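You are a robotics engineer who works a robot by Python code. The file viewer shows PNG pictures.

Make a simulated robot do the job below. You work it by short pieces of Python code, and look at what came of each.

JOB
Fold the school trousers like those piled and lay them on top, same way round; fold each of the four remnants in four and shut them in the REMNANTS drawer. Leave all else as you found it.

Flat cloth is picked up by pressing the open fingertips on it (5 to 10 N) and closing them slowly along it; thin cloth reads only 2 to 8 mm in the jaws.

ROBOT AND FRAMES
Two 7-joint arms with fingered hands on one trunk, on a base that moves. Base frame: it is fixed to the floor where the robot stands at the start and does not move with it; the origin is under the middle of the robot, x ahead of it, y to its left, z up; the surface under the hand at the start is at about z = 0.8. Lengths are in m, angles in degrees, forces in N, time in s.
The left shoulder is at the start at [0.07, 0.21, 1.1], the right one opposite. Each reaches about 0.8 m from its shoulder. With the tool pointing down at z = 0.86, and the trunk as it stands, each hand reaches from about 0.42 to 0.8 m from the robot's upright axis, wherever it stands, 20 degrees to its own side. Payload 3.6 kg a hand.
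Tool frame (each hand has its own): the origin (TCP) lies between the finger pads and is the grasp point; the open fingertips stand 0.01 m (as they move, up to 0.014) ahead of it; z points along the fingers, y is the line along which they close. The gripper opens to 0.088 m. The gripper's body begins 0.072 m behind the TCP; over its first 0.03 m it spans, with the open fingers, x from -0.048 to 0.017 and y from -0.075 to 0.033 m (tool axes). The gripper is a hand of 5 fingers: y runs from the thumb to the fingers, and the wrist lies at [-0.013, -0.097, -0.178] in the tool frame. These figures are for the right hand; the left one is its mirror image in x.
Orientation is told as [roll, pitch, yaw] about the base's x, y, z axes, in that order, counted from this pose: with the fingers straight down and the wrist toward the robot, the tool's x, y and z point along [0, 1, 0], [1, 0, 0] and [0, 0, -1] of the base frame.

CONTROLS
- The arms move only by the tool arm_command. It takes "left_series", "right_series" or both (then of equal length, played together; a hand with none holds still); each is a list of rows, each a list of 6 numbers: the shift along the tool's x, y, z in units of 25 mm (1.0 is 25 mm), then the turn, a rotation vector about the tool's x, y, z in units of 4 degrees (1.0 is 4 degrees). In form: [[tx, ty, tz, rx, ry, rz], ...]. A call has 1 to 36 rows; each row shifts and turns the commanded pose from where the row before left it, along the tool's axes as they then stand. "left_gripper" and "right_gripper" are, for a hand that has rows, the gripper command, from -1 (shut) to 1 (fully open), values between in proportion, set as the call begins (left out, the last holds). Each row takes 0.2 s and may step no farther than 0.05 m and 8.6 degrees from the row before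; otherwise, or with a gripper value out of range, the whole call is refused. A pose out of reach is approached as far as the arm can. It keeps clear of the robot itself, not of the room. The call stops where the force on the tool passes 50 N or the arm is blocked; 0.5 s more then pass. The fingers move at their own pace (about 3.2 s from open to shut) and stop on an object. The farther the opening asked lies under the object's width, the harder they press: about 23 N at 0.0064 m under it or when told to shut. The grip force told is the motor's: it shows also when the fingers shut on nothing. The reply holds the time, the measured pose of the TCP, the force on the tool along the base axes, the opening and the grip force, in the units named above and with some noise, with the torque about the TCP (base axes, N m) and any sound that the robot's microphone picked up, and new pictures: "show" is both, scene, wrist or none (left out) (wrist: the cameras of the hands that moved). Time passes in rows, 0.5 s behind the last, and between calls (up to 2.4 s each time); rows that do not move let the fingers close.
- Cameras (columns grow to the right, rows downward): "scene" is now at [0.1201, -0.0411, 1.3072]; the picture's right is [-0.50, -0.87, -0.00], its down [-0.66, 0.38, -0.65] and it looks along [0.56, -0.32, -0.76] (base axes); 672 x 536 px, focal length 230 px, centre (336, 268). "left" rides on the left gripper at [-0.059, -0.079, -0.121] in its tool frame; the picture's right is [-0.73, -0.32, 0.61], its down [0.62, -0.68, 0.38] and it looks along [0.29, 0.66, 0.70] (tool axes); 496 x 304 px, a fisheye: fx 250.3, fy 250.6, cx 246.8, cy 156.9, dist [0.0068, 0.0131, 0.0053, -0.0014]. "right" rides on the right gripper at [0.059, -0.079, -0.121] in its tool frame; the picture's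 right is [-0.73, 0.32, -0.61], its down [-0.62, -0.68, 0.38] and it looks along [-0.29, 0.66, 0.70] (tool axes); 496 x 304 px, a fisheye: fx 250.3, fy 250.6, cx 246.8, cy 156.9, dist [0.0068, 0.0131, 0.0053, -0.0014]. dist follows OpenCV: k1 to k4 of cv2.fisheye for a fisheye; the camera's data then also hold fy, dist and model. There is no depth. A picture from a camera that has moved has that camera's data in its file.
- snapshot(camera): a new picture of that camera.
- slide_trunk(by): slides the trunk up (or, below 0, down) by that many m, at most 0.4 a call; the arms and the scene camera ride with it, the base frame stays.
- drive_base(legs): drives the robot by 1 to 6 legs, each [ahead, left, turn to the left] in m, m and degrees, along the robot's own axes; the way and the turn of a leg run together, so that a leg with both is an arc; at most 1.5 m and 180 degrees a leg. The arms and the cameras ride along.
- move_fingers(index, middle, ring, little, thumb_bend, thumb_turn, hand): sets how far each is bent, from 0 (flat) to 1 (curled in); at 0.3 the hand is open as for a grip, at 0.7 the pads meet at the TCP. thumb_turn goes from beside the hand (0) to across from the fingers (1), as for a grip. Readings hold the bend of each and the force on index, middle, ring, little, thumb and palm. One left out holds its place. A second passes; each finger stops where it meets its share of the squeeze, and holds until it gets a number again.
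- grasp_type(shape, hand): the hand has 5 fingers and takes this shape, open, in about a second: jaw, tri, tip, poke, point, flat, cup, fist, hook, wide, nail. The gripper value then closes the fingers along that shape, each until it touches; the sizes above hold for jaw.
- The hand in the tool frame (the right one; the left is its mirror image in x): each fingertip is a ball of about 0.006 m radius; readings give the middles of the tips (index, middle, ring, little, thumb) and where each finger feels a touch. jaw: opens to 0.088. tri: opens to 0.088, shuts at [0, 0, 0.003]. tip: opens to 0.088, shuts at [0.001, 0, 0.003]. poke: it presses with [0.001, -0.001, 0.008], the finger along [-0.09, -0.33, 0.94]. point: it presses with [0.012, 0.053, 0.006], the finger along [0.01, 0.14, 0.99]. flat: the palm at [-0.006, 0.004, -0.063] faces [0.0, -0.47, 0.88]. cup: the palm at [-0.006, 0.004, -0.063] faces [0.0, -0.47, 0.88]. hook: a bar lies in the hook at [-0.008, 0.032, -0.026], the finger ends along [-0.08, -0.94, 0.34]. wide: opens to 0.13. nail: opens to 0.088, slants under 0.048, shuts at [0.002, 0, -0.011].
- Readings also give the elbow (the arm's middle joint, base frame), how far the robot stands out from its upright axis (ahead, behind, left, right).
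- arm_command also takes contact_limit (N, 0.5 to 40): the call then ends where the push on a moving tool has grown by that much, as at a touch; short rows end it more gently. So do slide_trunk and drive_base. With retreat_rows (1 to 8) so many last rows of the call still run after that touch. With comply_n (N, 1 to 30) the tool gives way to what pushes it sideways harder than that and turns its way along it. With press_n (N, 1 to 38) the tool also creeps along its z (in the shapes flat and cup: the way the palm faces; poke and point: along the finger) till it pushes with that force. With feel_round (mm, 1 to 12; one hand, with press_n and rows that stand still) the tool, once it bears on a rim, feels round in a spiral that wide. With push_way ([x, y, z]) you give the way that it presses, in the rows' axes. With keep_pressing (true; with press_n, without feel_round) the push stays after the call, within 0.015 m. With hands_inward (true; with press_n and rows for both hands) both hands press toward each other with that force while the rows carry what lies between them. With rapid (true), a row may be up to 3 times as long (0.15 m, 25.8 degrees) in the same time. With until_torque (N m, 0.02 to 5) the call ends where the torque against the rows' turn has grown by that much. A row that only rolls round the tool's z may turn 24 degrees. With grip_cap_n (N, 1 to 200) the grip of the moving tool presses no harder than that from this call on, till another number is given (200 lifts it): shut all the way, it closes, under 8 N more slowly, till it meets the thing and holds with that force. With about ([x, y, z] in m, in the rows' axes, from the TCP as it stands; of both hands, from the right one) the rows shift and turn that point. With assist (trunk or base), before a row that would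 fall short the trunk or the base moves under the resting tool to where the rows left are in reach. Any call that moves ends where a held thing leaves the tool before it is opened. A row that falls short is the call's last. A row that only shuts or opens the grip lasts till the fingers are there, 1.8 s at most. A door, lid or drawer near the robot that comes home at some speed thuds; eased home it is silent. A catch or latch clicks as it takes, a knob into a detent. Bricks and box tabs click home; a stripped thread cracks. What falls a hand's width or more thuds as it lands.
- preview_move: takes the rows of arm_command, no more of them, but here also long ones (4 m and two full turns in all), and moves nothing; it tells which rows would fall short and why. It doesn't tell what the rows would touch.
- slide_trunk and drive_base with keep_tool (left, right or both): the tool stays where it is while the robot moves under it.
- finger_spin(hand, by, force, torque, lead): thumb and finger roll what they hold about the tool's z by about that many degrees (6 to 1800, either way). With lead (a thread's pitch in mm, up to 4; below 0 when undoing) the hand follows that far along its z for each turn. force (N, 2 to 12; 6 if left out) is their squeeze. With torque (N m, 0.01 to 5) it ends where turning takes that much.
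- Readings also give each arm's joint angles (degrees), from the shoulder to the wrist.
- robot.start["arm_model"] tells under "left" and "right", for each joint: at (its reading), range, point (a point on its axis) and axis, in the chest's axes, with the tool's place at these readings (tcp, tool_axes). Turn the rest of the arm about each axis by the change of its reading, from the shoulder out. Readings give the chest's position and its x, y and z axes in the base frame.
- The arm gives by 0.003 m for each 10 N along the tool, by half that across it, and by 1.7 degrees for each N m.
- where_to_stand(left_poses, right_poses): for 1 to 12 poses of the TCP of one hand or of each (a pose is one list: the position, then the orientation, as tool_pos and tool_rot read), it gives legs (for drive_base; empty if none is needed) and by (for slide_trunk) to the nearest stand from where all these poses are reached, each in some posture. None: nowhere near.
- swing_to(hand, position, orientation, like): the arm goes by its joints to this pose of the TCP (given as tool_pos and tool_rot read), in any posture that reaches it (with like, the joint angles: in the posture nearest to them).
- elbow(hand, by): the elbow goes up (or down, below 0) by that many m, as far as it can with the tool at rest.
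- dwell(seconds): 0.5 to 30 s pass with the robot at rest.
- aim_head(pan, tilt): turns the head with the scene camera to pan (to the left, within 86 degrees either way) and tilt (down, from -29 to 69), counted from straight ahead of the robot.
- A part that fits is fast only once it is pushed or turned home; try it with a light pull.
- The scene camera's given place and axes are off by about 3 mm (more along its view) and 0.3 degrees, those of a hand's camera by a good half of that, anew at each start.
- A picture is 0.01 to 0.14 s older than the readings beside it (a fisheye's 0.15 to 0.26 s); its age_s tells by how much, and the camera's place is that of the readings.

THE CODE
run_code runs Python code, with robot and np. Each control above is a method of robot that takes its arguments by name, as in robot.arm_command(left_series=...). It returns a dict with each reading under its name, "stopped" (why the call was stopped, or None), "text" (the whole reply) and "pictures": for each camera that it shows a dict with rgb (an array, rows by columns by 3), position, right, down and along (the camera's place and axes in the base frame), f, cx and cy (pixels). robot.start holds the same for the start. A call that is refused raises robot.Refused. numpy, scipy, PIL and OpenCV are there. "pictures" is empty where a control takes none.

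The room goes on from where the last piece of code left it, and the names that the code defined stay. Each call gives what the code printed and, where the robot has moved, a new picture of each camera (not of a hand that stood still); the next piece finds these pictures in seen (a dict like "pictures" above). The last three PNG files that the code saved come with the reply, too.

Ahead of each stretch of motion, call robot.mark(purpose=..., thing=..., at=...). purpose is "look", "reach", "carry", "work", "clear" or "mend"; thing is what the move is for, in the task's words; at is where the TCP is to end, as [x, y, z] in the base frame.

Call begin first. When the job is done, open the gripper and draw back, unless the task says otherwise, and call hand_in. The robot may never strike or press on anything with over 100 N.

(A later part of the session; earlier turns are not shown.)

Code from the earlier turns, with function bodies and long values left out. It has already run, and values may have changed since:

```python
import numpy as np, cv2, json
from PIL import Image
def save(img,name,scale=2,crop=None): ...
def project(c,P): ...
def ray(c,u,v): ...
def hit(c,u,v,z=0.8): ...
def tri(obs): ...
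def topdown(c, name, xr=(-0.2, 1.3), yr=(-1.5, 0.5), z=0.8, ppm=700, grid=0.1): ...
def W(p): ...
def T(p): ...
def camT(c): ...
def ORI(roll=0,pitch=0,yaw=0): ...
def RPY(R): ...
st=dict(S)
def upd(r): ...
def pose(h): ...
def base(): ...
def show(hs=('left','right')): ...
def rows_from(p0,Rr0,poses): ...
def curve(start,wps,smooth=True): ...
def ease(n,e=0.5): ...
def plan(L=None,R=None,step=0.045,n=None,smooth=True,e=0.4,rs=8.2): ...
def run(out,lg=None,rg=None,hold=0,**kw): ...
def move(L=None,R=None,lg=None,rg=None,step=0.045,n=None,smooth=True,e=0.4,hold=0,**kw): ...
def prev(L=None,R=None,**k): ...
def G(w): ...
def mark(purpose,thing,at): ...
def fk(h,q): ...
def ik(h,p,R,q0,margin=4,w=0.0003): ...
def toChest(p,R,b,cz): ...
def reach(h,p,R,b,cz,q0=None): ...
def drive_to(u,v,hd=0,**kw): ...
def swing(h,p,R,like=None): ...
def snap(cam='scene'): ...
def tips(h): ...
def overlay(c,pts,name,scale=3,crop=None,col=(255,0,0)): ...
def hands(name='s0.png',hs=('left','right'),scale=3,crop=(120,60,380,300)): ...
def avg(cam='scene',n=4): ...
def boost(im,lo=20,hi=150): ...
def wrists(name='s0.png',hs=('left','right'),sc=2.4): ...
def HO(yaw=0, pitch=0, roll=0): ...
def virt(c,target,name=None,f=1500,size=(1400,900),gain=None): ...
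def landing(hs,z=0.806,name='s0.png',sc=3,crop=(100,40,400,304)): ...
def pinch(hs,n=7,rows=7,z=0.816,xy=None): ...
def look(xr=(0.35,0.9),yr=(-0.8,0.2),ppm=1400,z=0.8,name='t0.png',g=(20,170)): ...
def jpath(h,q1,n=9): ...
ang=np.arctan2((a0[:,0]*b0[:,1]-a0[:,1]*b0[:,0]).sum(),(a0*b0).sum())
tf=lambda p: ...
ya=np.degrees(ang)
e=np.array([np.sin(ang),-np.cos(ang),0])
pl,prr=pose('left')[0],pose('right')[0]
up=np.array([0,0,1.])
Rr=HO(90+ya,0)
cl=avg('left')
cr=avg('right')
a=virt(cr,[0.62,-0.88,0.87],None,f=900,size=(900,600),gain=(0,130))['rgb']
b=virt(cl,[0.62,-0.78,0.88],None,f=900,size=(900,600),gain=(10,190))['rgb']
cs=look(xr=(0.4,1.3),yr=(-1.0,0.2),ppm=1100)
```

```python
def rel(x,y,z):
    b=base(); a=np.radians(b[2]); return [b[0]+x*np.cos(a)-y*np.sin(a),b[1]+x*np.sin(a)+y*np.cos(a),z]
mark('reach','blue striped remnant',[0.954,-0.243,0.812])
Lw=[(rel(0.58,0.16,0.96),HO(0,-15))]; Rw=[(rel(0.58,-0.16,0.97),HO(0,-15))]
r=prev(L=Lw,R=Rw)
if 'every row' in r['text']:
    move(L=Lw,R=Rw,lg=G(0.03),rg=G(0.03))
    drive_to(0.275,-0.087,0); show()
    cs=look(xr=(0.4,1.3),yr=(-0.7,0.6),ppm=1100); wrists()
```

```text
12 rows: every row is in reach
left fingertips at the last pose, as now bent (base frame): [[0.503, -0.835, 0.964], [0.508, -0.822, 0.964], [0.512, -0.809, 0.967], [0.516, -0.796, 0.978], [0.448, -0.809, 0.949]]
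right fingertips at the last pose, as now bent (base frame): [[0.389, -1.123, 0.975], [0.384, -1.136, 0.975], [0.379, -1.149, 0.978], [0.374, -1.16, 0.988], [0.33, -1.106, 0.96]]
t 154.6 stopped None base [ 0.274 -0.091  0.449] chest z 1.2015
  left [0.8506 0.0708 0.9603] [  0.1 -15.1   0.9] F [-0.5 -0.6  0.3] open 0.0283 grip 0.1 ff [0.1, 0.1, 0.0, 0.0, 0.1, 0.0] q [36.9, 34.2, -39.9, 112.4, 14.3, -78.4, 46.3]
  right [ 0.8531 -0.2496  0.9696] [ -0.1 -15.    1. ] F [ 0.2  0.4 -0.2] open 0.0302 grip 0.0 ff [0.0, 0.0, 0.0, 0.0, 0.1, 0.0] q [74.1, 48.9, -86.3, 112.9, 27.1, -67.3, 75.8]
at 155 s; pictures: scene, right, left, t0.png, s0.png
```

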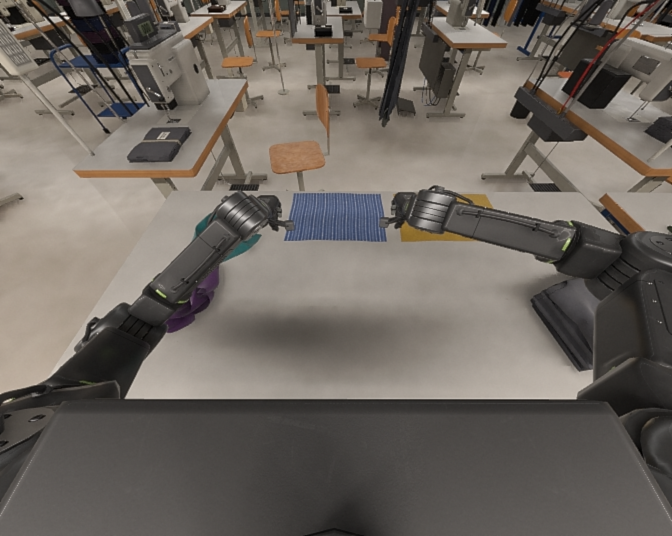

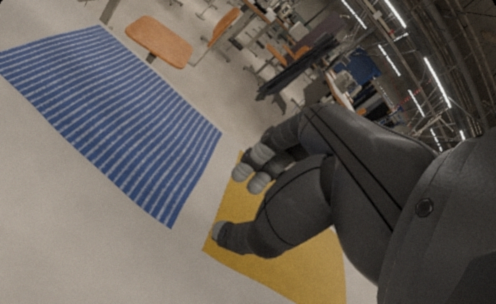

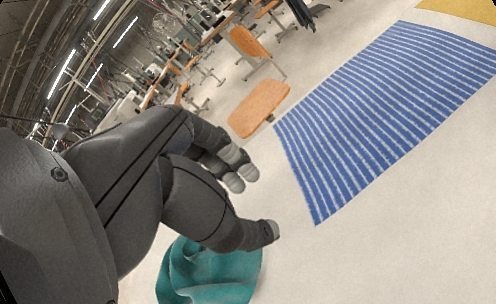

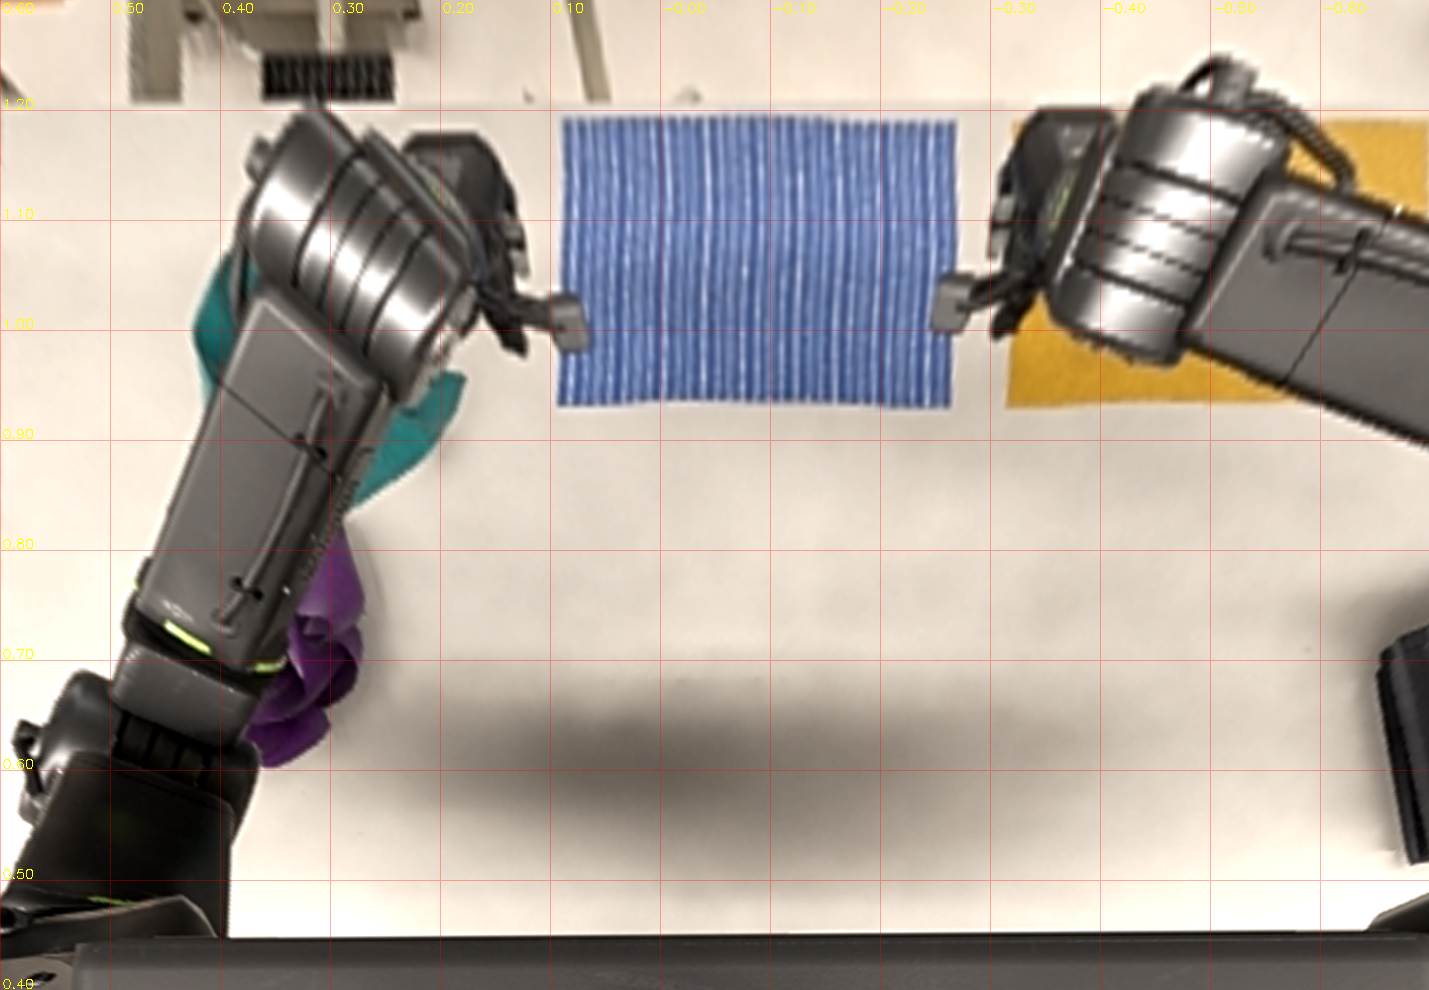

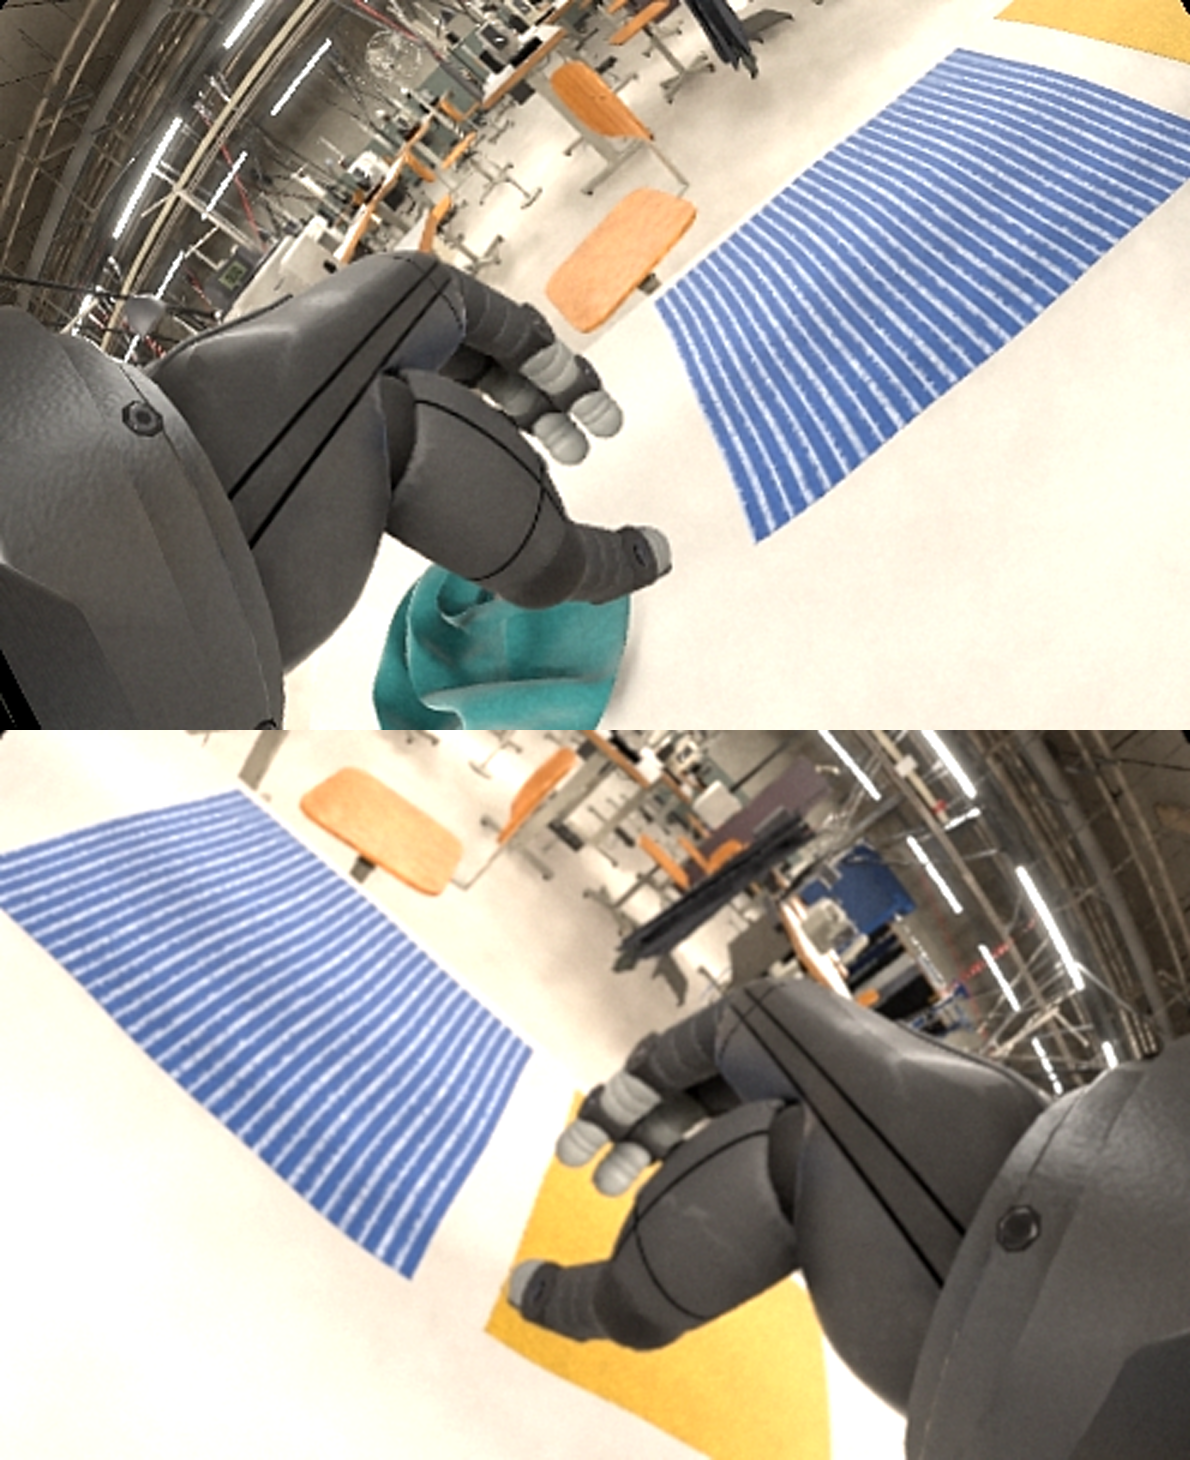

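```python
cl=avg('left'); cr=avg('right')
a=hit(cl,757/2.4,543/2.4,0.802); b_=hit(cr,412/2.4,548/2.4,0.802); print(a,b_,hit(cl,655/2.4,300/2.4,0.802),hit(cr,532/2.4,320/2.4,0.802))
gl=np.array([a[0]+0.022,a[1]-0.022]); gr=np.array([b_[0]+0.022,b_[1]+0.022])
q,e_,el=reach('right',np.r_[gr-[0.02,0],0.89],HO(0,-5),base(),1.2,[40,25,-20,70,25,-60,15]); print(q,e_,el); jpath('right',q,5)
mark('reach','blue striped remnant',np.r_[gr,0.811])
swing('right',np.r_[gr-[0.02,0],0.89],HO(0,-5),q)
Lw=[(np.r_[gl-[0.01,0],0.87],HO(0,-3)),(np.r_[gl,0.828],HO(0,0))]; Rw=[(np.r_[gr,0.828],HO(0,0))]
r=prev(L=Lw,R=Rw)
if 'every row' in r['text']:
    move(L=Lw,R=Rw); show(); landing(('left','right'),z=0.802)
```

```text
[0.92388139 0.09170314 0.802     ] [ 0.92492335 -0.26305573  0.802     ] [1.1852171  0.08570665 0.802     ] [ 1.17929253 -0.26453129  0.802     ]
[ 40.  16. -29.  80.  13. -71.  27.] 0.0 [ 0.28 -0.28  0.99]
  tcp [ 0.851 -0.245  0.973] rpy [ -0. -15.   1.] wrist [ 0.71 -0.26  1.12] elbow [ 0.56 -0.51  1.14]
  tcp [ 0.891 -0.219  0.991] rpy [ -2. -19.   4.] wrist [ 0.74 -0.24  1.13] elbow [ 0.58 -0.48  1.11]
  tcp [ 0.921 -0.213  0.991] rpy [ -2. -19.   4.] wrist [ 0.77 -0.23  1.13] elbow [ 0.58 -0.44  1.07]
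  tcp [ 0.937 -0.225  0.96 ] rpy [ -1. -14.   2.] wrist [ 0.8  -0.24  1.11] elbow [ 0.57 -0.4   1.03]
  tcp [ 0.93  -0.246  0.894] rpy [ 0. -5. -1.] wrist [ 0.82 -0.26  1.06] elbow [ 0.56 -0.37  0.99]
5 rows: every row is in reach
left fingertips at the last pose, as now bent (base frame): [[0.927, -0.284, 0.825], [0.932, -0.271, 0.824], [0.938, -0.258, 0.827], [0.943, -0.246, 0.838], [0.889, -0.264, 0.825]]
right fingertips at the last pose, as now bent (base frame): [[0.82, -0.565, 0.824], [0.815, -0.578, 0.826], [0.811, -0.592, 0.829], [0.808, -0.604, 0.839], [0.779, -0.555, 0.826]]
t 158.0 stopped None base [ 0.274 -0.091  0.449] chest z 1.2018
  left [0.9464 0.0691 0.8283] [-0.2  0.  -0.1] F [-0.   0.3  0.6] open 0.0283 grip 0.1 ff [0.0, 0.0, 0.0, 0.0, 0.0, 0.1] q [47.8, 17.3, -43.6, 61.7, 23.6, -59.4, 30.0]
  right [ 0.9465 -0.2413  0.8285] [-0.2 -0.3 -0.1] F [-0.2 -0.4  0.2] open 0.0302 grip 0.0 ff [0.0, 0.1, 0.0, 0.1, 0.0, 0.0] q [42.8, 11.2, -30.4, 62.9, 13.5, -62.7, 23.9]
at 158 s; pictures: scene, right, left, s0.png
```

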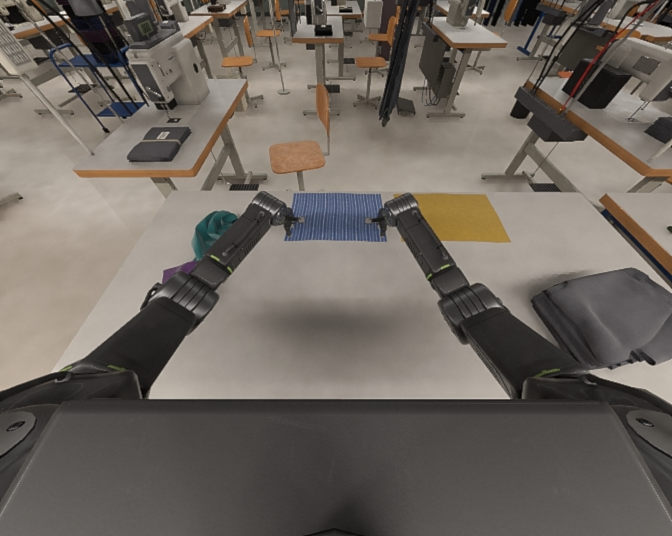

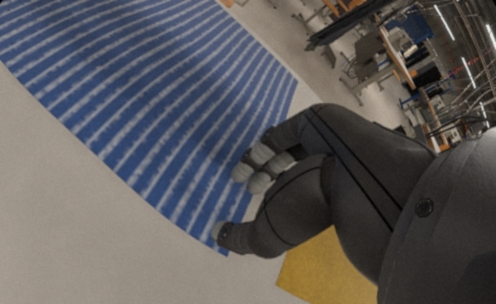

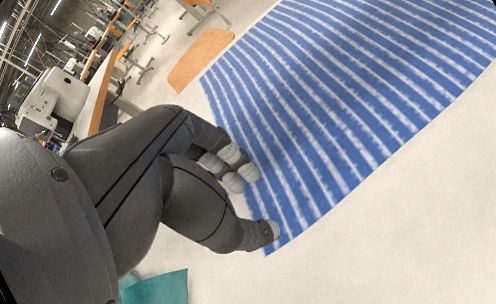

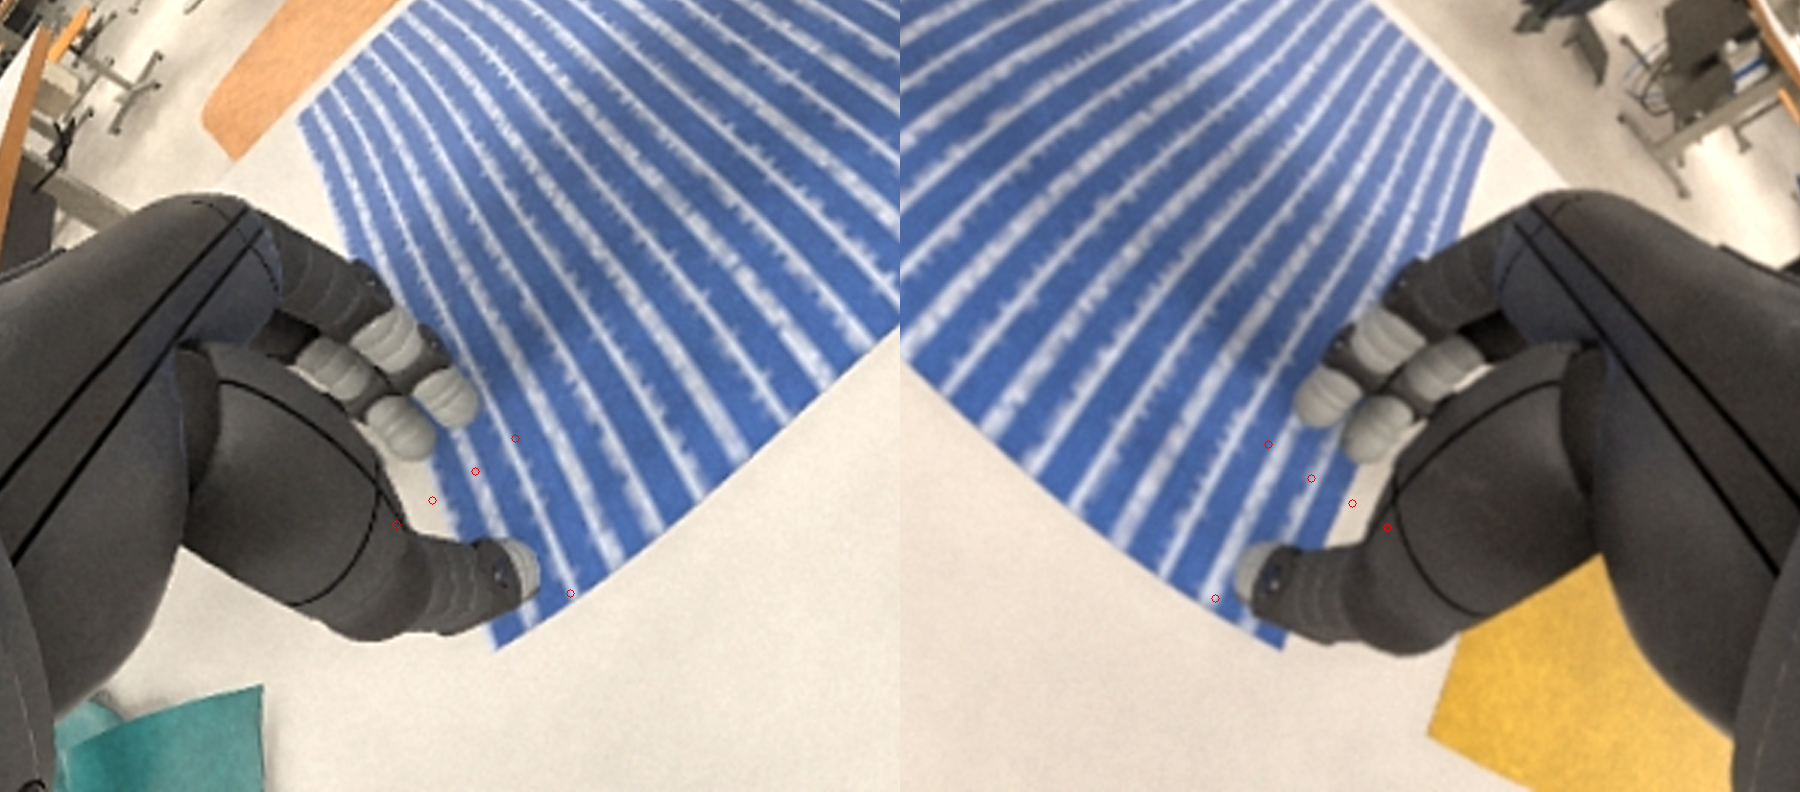

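```python
pinch(('left','right'),n=7,rows=6,z=0.815)
hands('s1.png')
mark('carry','blue striped remnant',[0.56,-0.241,0.85])
pl,prr=pose('left')[0],pose('right')[0]
Lw=[([0.93,pl[1],0.835],HO(0,-3)),([0.80,pl[1],0.85],HO(0,-10))]; Rw=[([0.93,prr[1],0.835],HO(0,-3)),([0.80,prr[1],0.85],HO(0,-10))]
move(L=Lw,R=Rw,step=0.03); show(); hands()
cs=look(xr=(0.4,1.3),yr=(-0.5,0.3),ppm=1000)
```

```text
pressed [(array([0.946 , 0.0692, 0.8105]), [0.7, -0.4, 6.0]), (array([ 0.9474, -0.2412,  0.8109]), [-1.0, -1.4, 6.1])]
shut [(array([0.9461, 0.0698, 0.8112]), [-0.1, 0.3, 7.6], 0.0, 22.9), (array([ 0.9468, -0.2403,  0.8114]), [-2.2, 0.8, 6.7], 0.0, 22.9)]
t 165.1 stopped None base [ 0.274 -0.091  0.449] chest z 1.202
  left [0.8003 0.0692 0.8476] [ -0.  -10.    0.1] F [ 0.4 -1.3  0.5] open 0.0 grip 23.0 ff [0.1, 0.2, 0.0, 0.1, 0.1, 0.1] q [22.5, 35.0, -41.9, 111.0, 6.9, -69.5, 49.5]
  right [ 0.8003 -0.2414  0.8462] [-0.2 -9.5  0.1] F [0.  0.2 0.1] open 0.0 grip 23.0 ff [0.0, 0.0, 0.1, 0.1, 0.1, 0.0] q [13.9, 23.1, -28.5, 111.1, 1.6, -72.0, 35.6]
at 165 s; pictures: scene, right, left, s1.png, s0.png, t0.png
```

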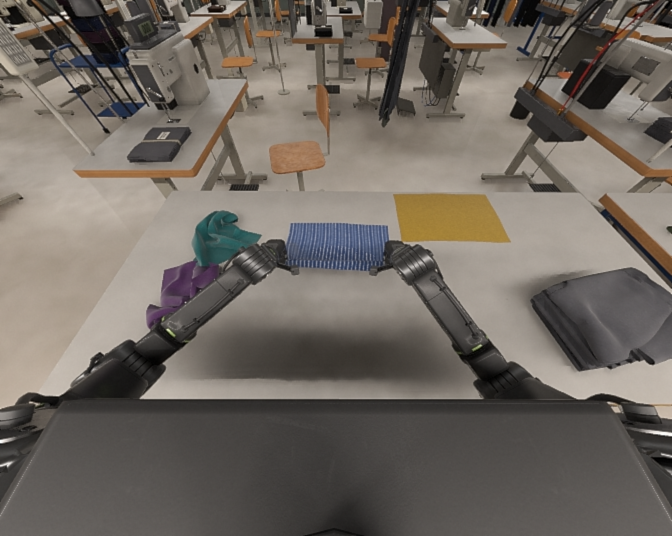

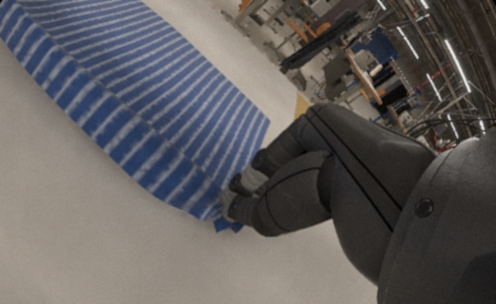

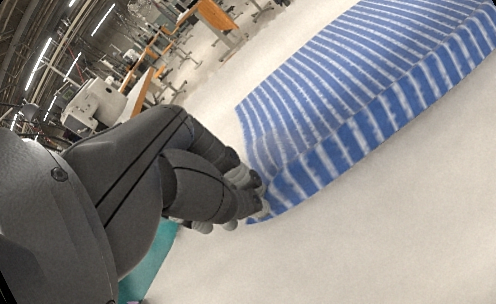

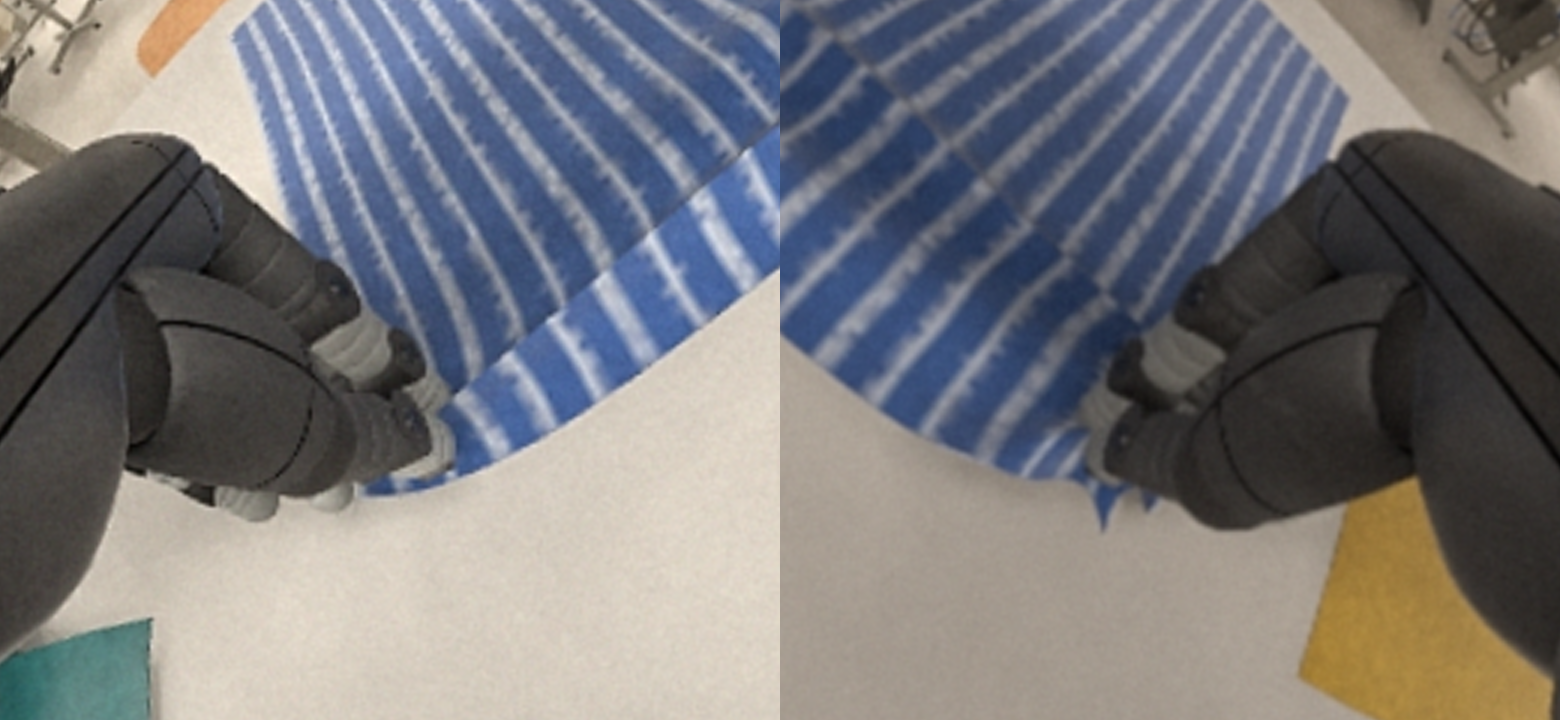

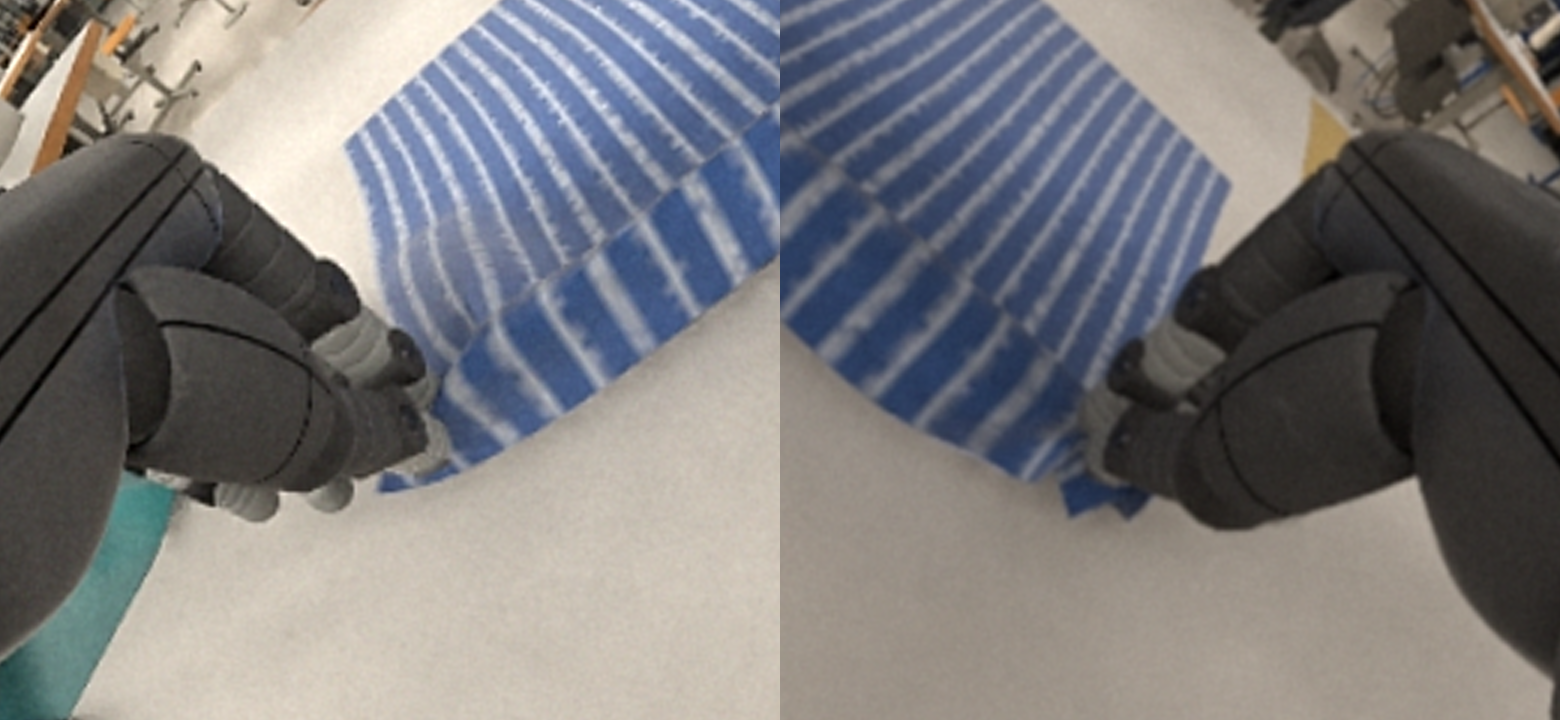

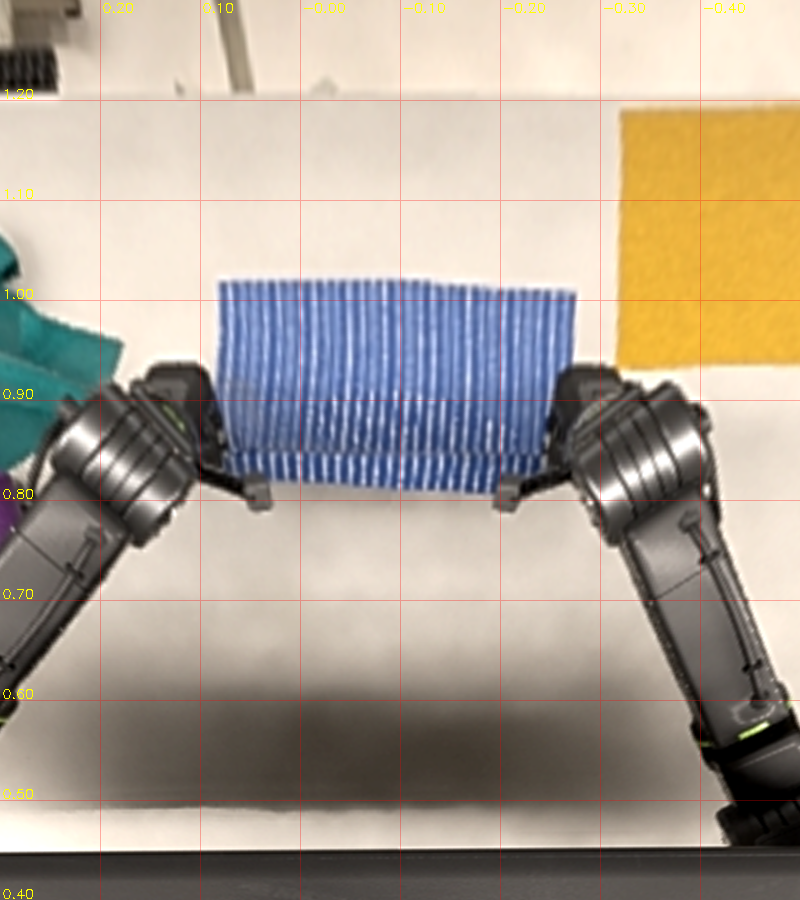

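```python
b=base(); drive_to(0.135,b[1],0)
pl,prr=pose('left')[0],pose('right')[0]; vl=pl[1]-0.003; vr=prr[1]+0.003; print(pl,prr)
Lw=[([0.56,vl,0.865],HO(0,-10))]; Rw=[([0.565,vr,0.865],HO(0,-10))]
move(L=Lw,R=Rw,step=0.03)
mark('work','blue striped remnant',[0.73,vr,0.825])
Lw=[([0.59,vl,0.89],HO(0,-8)),([0.645,vl,0.892],HO(0,-3))]; Rw=[([0.59,vr,0.89],HO(0,-8)),([0.645,vr,0.892],HO(0,-3))]
move(L=Lw,R=Rw,step=0.025); show(); wrists()
cs=look(xr=(0.4,1.0),yr=(-0.5,0.3),ppm=1300)
```

```text
[0.66211716 0.06501143 0.8477    ] [ 0.65912083 -0.24602142  0.8466    ]
t 172.1 stopped None base [ 0.13  -0.092  0.149] chest z 1.2025
  left [0.6451 0.0611 0.8917] [-0.1 -2.8 -0.4] F [-0.3  0.3  0.6] open 0.0 grip 2.8 ff [0.0, 0.0, 0.0, 0.1, 0.0, 0.0] q [41.2, 44.2, -57.7, 116.6, 23.7, -78.5, 60.4]
  right [ 0.6444 -0.2432  0.8928] [ 0.1 -2.9 -0.1] F [-0.8  0.  -0.5] open 0.0 grip 22.8 ff [0.0, 0.0, 0.0, 0.1, 0.1, 0.0] q [77.3, 48.1, -101.3, 116.7, 31.2, -67.2, 85.5]
at 174 s; pictures: scene, right, left, s0.png, t0.png
```

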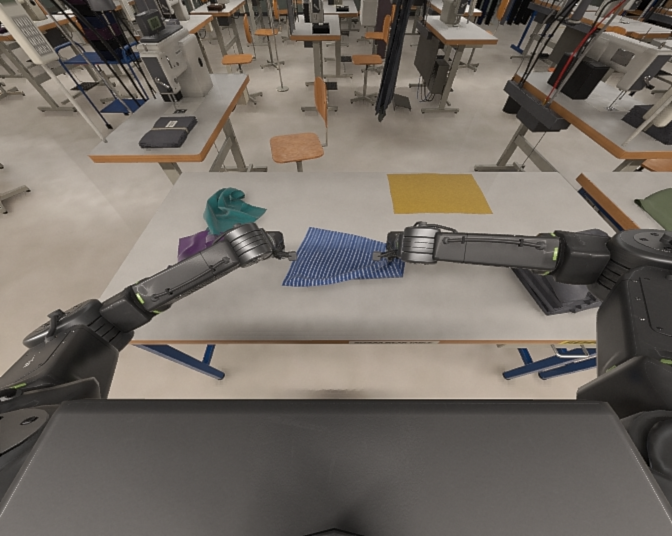

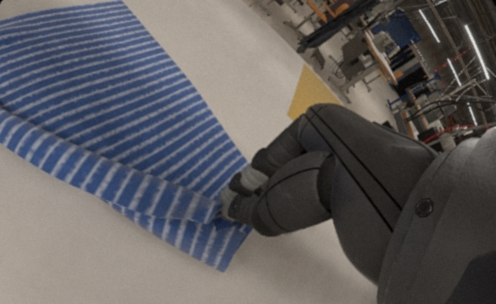

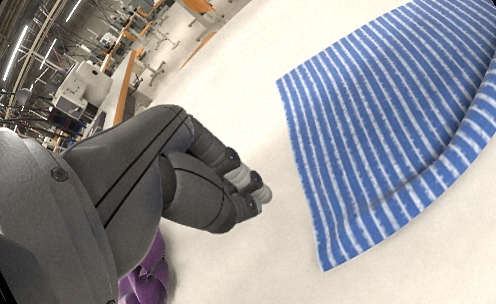

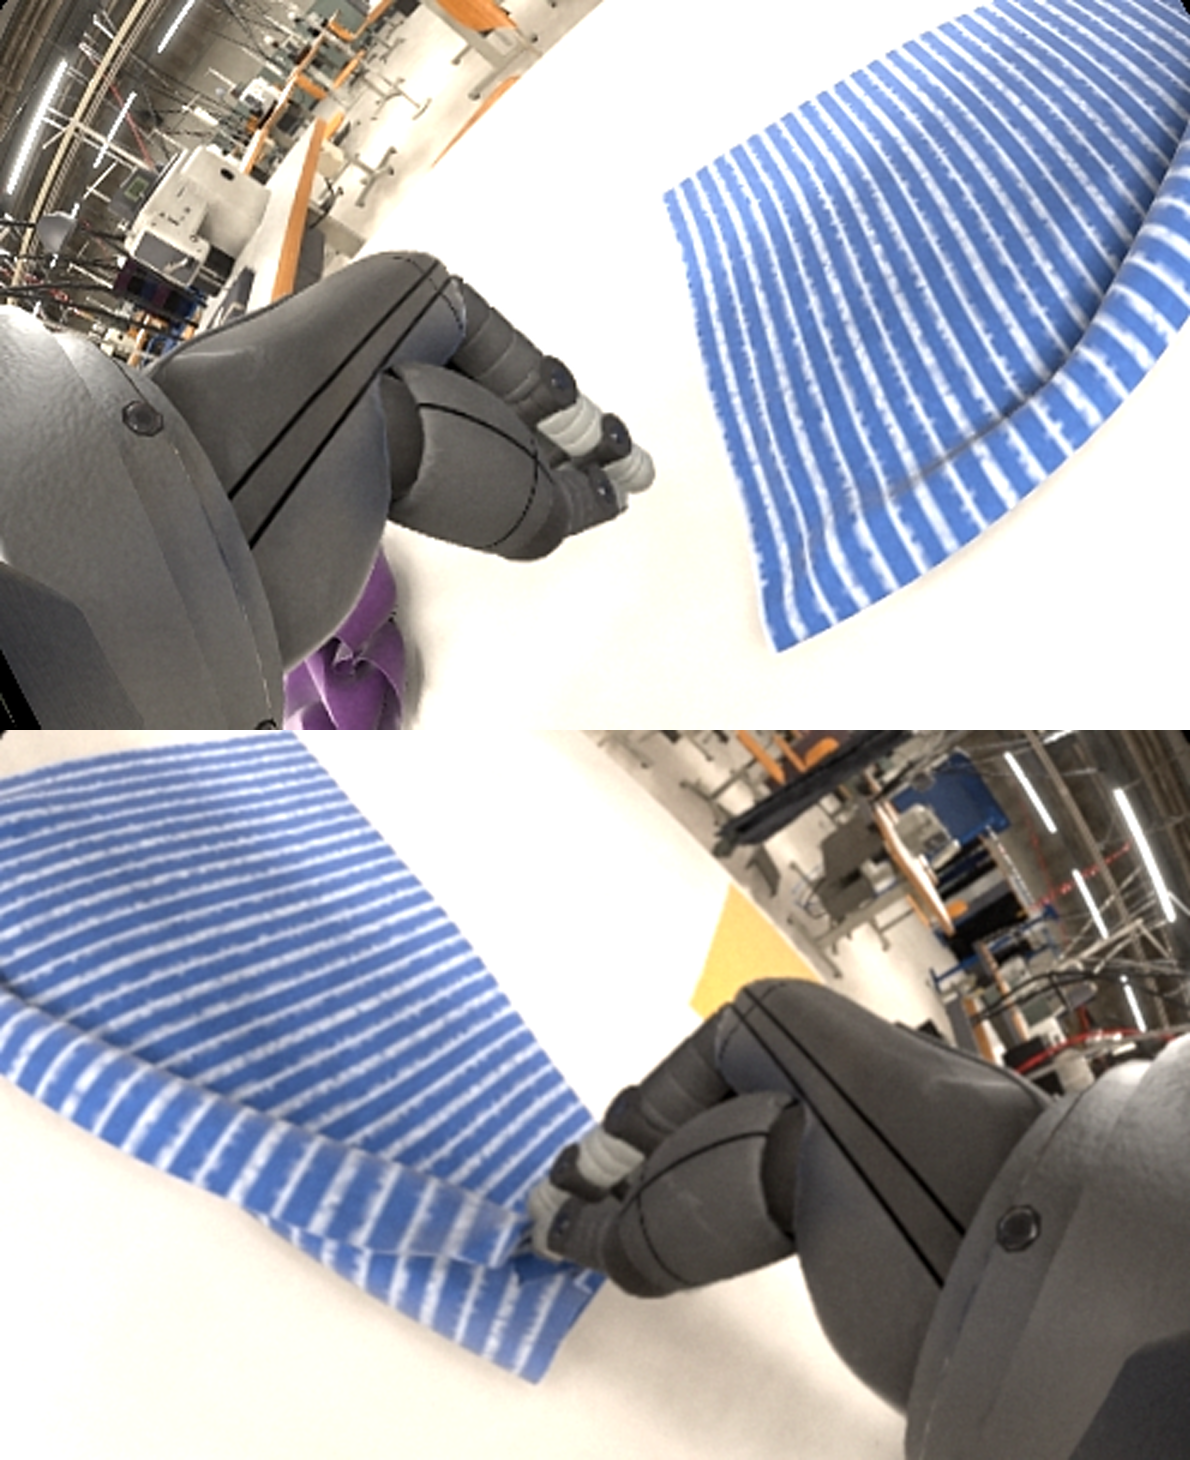

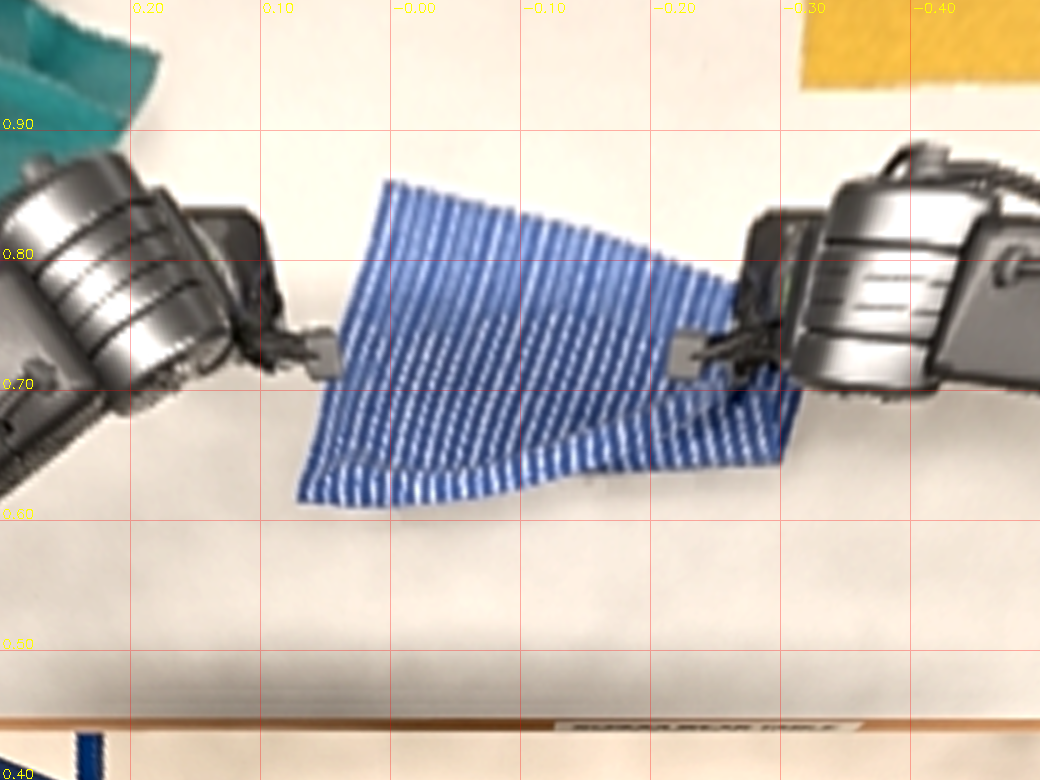

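```python
print(st['left_fingertips'],st['left_bend']); print(st['right_fingertips'],st['right_bend']); print(st['text'][:400])
cl=avg('left'); a=hit(cl,778/2.4,652/2.4,0.802); print(a,hit(cl,665/2.4,193/2.4,0.802))
for cz in (1.2,1.27):
    print(cz)
    for p,R in (([0.56,0.06,0.865],HO(0,-10)),([0.59,0.06,0.89],HO(0,-8)),([0.645,0.06,0.892],HO(0,-3)),([0.73,0.06,0.825],HO(0,10)),([0.645,0.06,0.892],HO(0,-15))):
        print(reach('left',p,R,base(),cz,[20,30,-20,110,10,-60,30]))
```

```text
[[-0.0066, 0.0005, 0.0031], [0.0103, 0.0042, 0.0048], [0.0235, 0.002, -0.0004], [0.0345, 0.0029, -0.0097], [0.003, -0.0009, 0.0009]] [0.71, 0.69, 0.71, 0.71, 0.72, 1.0]
[[0.0047, -0.0002, 0.0028], [-0.0082, 0.0017, 0.0041], [-0.0229, -0.0009, 0.0], [-0.0355, 0.0008, -0.01], [-0.0002, -0.0048, 0.0022]] [0.71, 0.71, 0.72, 0.72, 0.72, 1.0]
time: 172.1
left_tool_pos: [0.6246, -0.1725, 0.8917]
left_tool_rot: [-0.1, -2.8, -21.2]
left_force: [-0.2, 0.4, 0.6]
left_wrist_torque: [-0.03, 0.02, 0.01]
left_opening: 0.0
left_grasp_force: 2.8
left_shape: jaw
left_bend: [0.71, 0.69, 0.71, 0.71, 0.72, 1.0]
left_finger forces: [0.0, 0.0, 0.0, 0.1, 0.0, 0.0]
left_fingertips: [[-0.0066, 0.0005, 0.0031], [0.0103, 0.0042, 0.0048], [0.0235, 0.002, -0.
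[0.60821277 0.0705807  0.802     ] [0.85283671 0.00196265 0.802     ]
1.2
(array([ -8.,   9., -15., 131.,  -7., -77.,  17.]), np.float64(0.0), array([0.06, 0.25, 0.89]))
(array([ 56.,  53., -84., 128.,  16., -77.,  82.]), np.float64(0.0), array([0.24, 0.44, 1.09]))
(array([ 48.,  45., -65., 115.,  25., -77.,  64.]), np.float64(0.0), array([0.25, 0.41, 1.05]))
(array([ 41.,  20., -41.,  77.,  25., -76.,  32.]), np.float64(0.0), array([0.28, 0.3 , 0.99]))
(array([ 13.,  25., -28., 120.,  -0., -75.,  37.]), np.float64(0.0), array([0.16, 0.33, 0.93]))
1.27
(array([ -4.,  28., -31., 121.,  -9., -66.,  43.]), np.float64(0.0), array([0.07, 0.34, 0.99]))
(array([  3.,  26., -29., 120.,  -2., -72.,  39.]), np.float64(0.0), array([0.11, 0.33, 0.99]))
(array([ 17.,  25., -32., 107.,   7., -75.,  37.]), np.float64(0.0), array([0.17, 0.33, 1.  ]))
(array([ 34.,  11., -29.,  65.,  14., -67.,  22.]), np.float64(0.0), array([0.26, 0.26, 1.03]))
(array([  7.,  22., -28., 111.,  -6., -62.,  37.]), np.float64(0.0), array([0.13, 0.31, 0.99]))
at 176 s; pictures: none, as the robot has not moved
```

```python
mark('mend','blue striped remnant',[0.63,0.035,0.811])
upd(robot.slide_trunk(by=0.06,keep_tool='both'))
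upd(robot.elbow(hand='right',by=-0.14)); show()
Lw=[([0.615,0.06,0.865],HO(-15,-3))]; Rw=[([0.585,-0.243,0.875],HO(-5,-10)),([0.55,-0.243,0.845],HO(-10,-10))]
r=prev(L=Lw,R=Rw,step=0.025)
if 'every row' in r['text']:
    move(L=Lw,R=Rw,step=0.025,lg=G(0.034),grip_cap_n=10,hold=1); show(); print(st['right_fingertips']); wrists(); cs=look(xr=(0.4,1.0),yr=(-0.5,0.3),ppm=1300)
```

```text
t 179.7 stopped None base [ 0.13  -0.092  0.149] chest z 1.2618
  left [0.6452 0.0616 0.8914] [-0.1 -2.8 -0.3] F [-0.3  0.1  0.2] open 0.0 grip 3.2 ff [0.0, 0.0, 0.1, 0.1, 0.0, 0.1] q [36.4, 42.7, -60.8, 110.1, 17.2, -70.5, 62.1]
  right [ 0.6448 -0.2432  0.8915] [ 0.1 -2.8 -0.2] F [-0.4 -1.   0.1] open 0.0 grip 22.4 ff [0.0, 0.0, 0.0, 0.1, 0.0, 0.0] q [27.1, 36.6, -48.3, 110.0, 13.3, -73.8, 53.1]
5 rows: every row is in reach
left fingertips at the last pose, as now bent (base frame): [[0.593, -0.169, 0.862], [0.605, -0.157, 0.861], [0.611, -0.145, 0.865], [0.619, -0.136, 0.875], [0.597, -0.16, 0.865]]
right fingertips at the last pose, as now bent (base frame): [[0.431, -0.418, 0.842], [0.426, -0.431, 0.842], [0.415, -0.442, 0.845], [0.408, -0.453, 0.855], [0.424, -0.42, 0.843]]
t 181.3 stopped None base [ 0.13  -0.092  0.149] chest z 1.2623
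  left [0.615  0.0608 0.8652] [  0.1  -2.8 -14.9] F [ 0.2 -0.   0.9] open 0.0335 grip 0.0 ff [0.0, 0.0, 0.0, 0.0, 0.0, 0.0] q [33.6, 48.2, -64.0, 111.7, 19.8, -57.2, 52.4]
  right [ 0.5499 -0.2424  0.8455] [  0.1 -10.1 -10.1] F [-0.5 -0.7  0.6] open 0.0 grip 10.1 ff [0.1, 0.1, 0.0, 0.0, 0.1, 0.1] q [8.3, 38.2, -52.4, 120.9, -15.3, -76.7, 72.7]
[[0.005, 0.0008, 0.0033], [-0.0109, 0.0015, 0.0037], [-0.0229, -0.0009, 0.0], [-0.0355, 0.0008, -0.01], [-0.0009, -0.0066, 0.0033]]
at 181 s; pictures: scene, right, left, s0.png, t0.png
```

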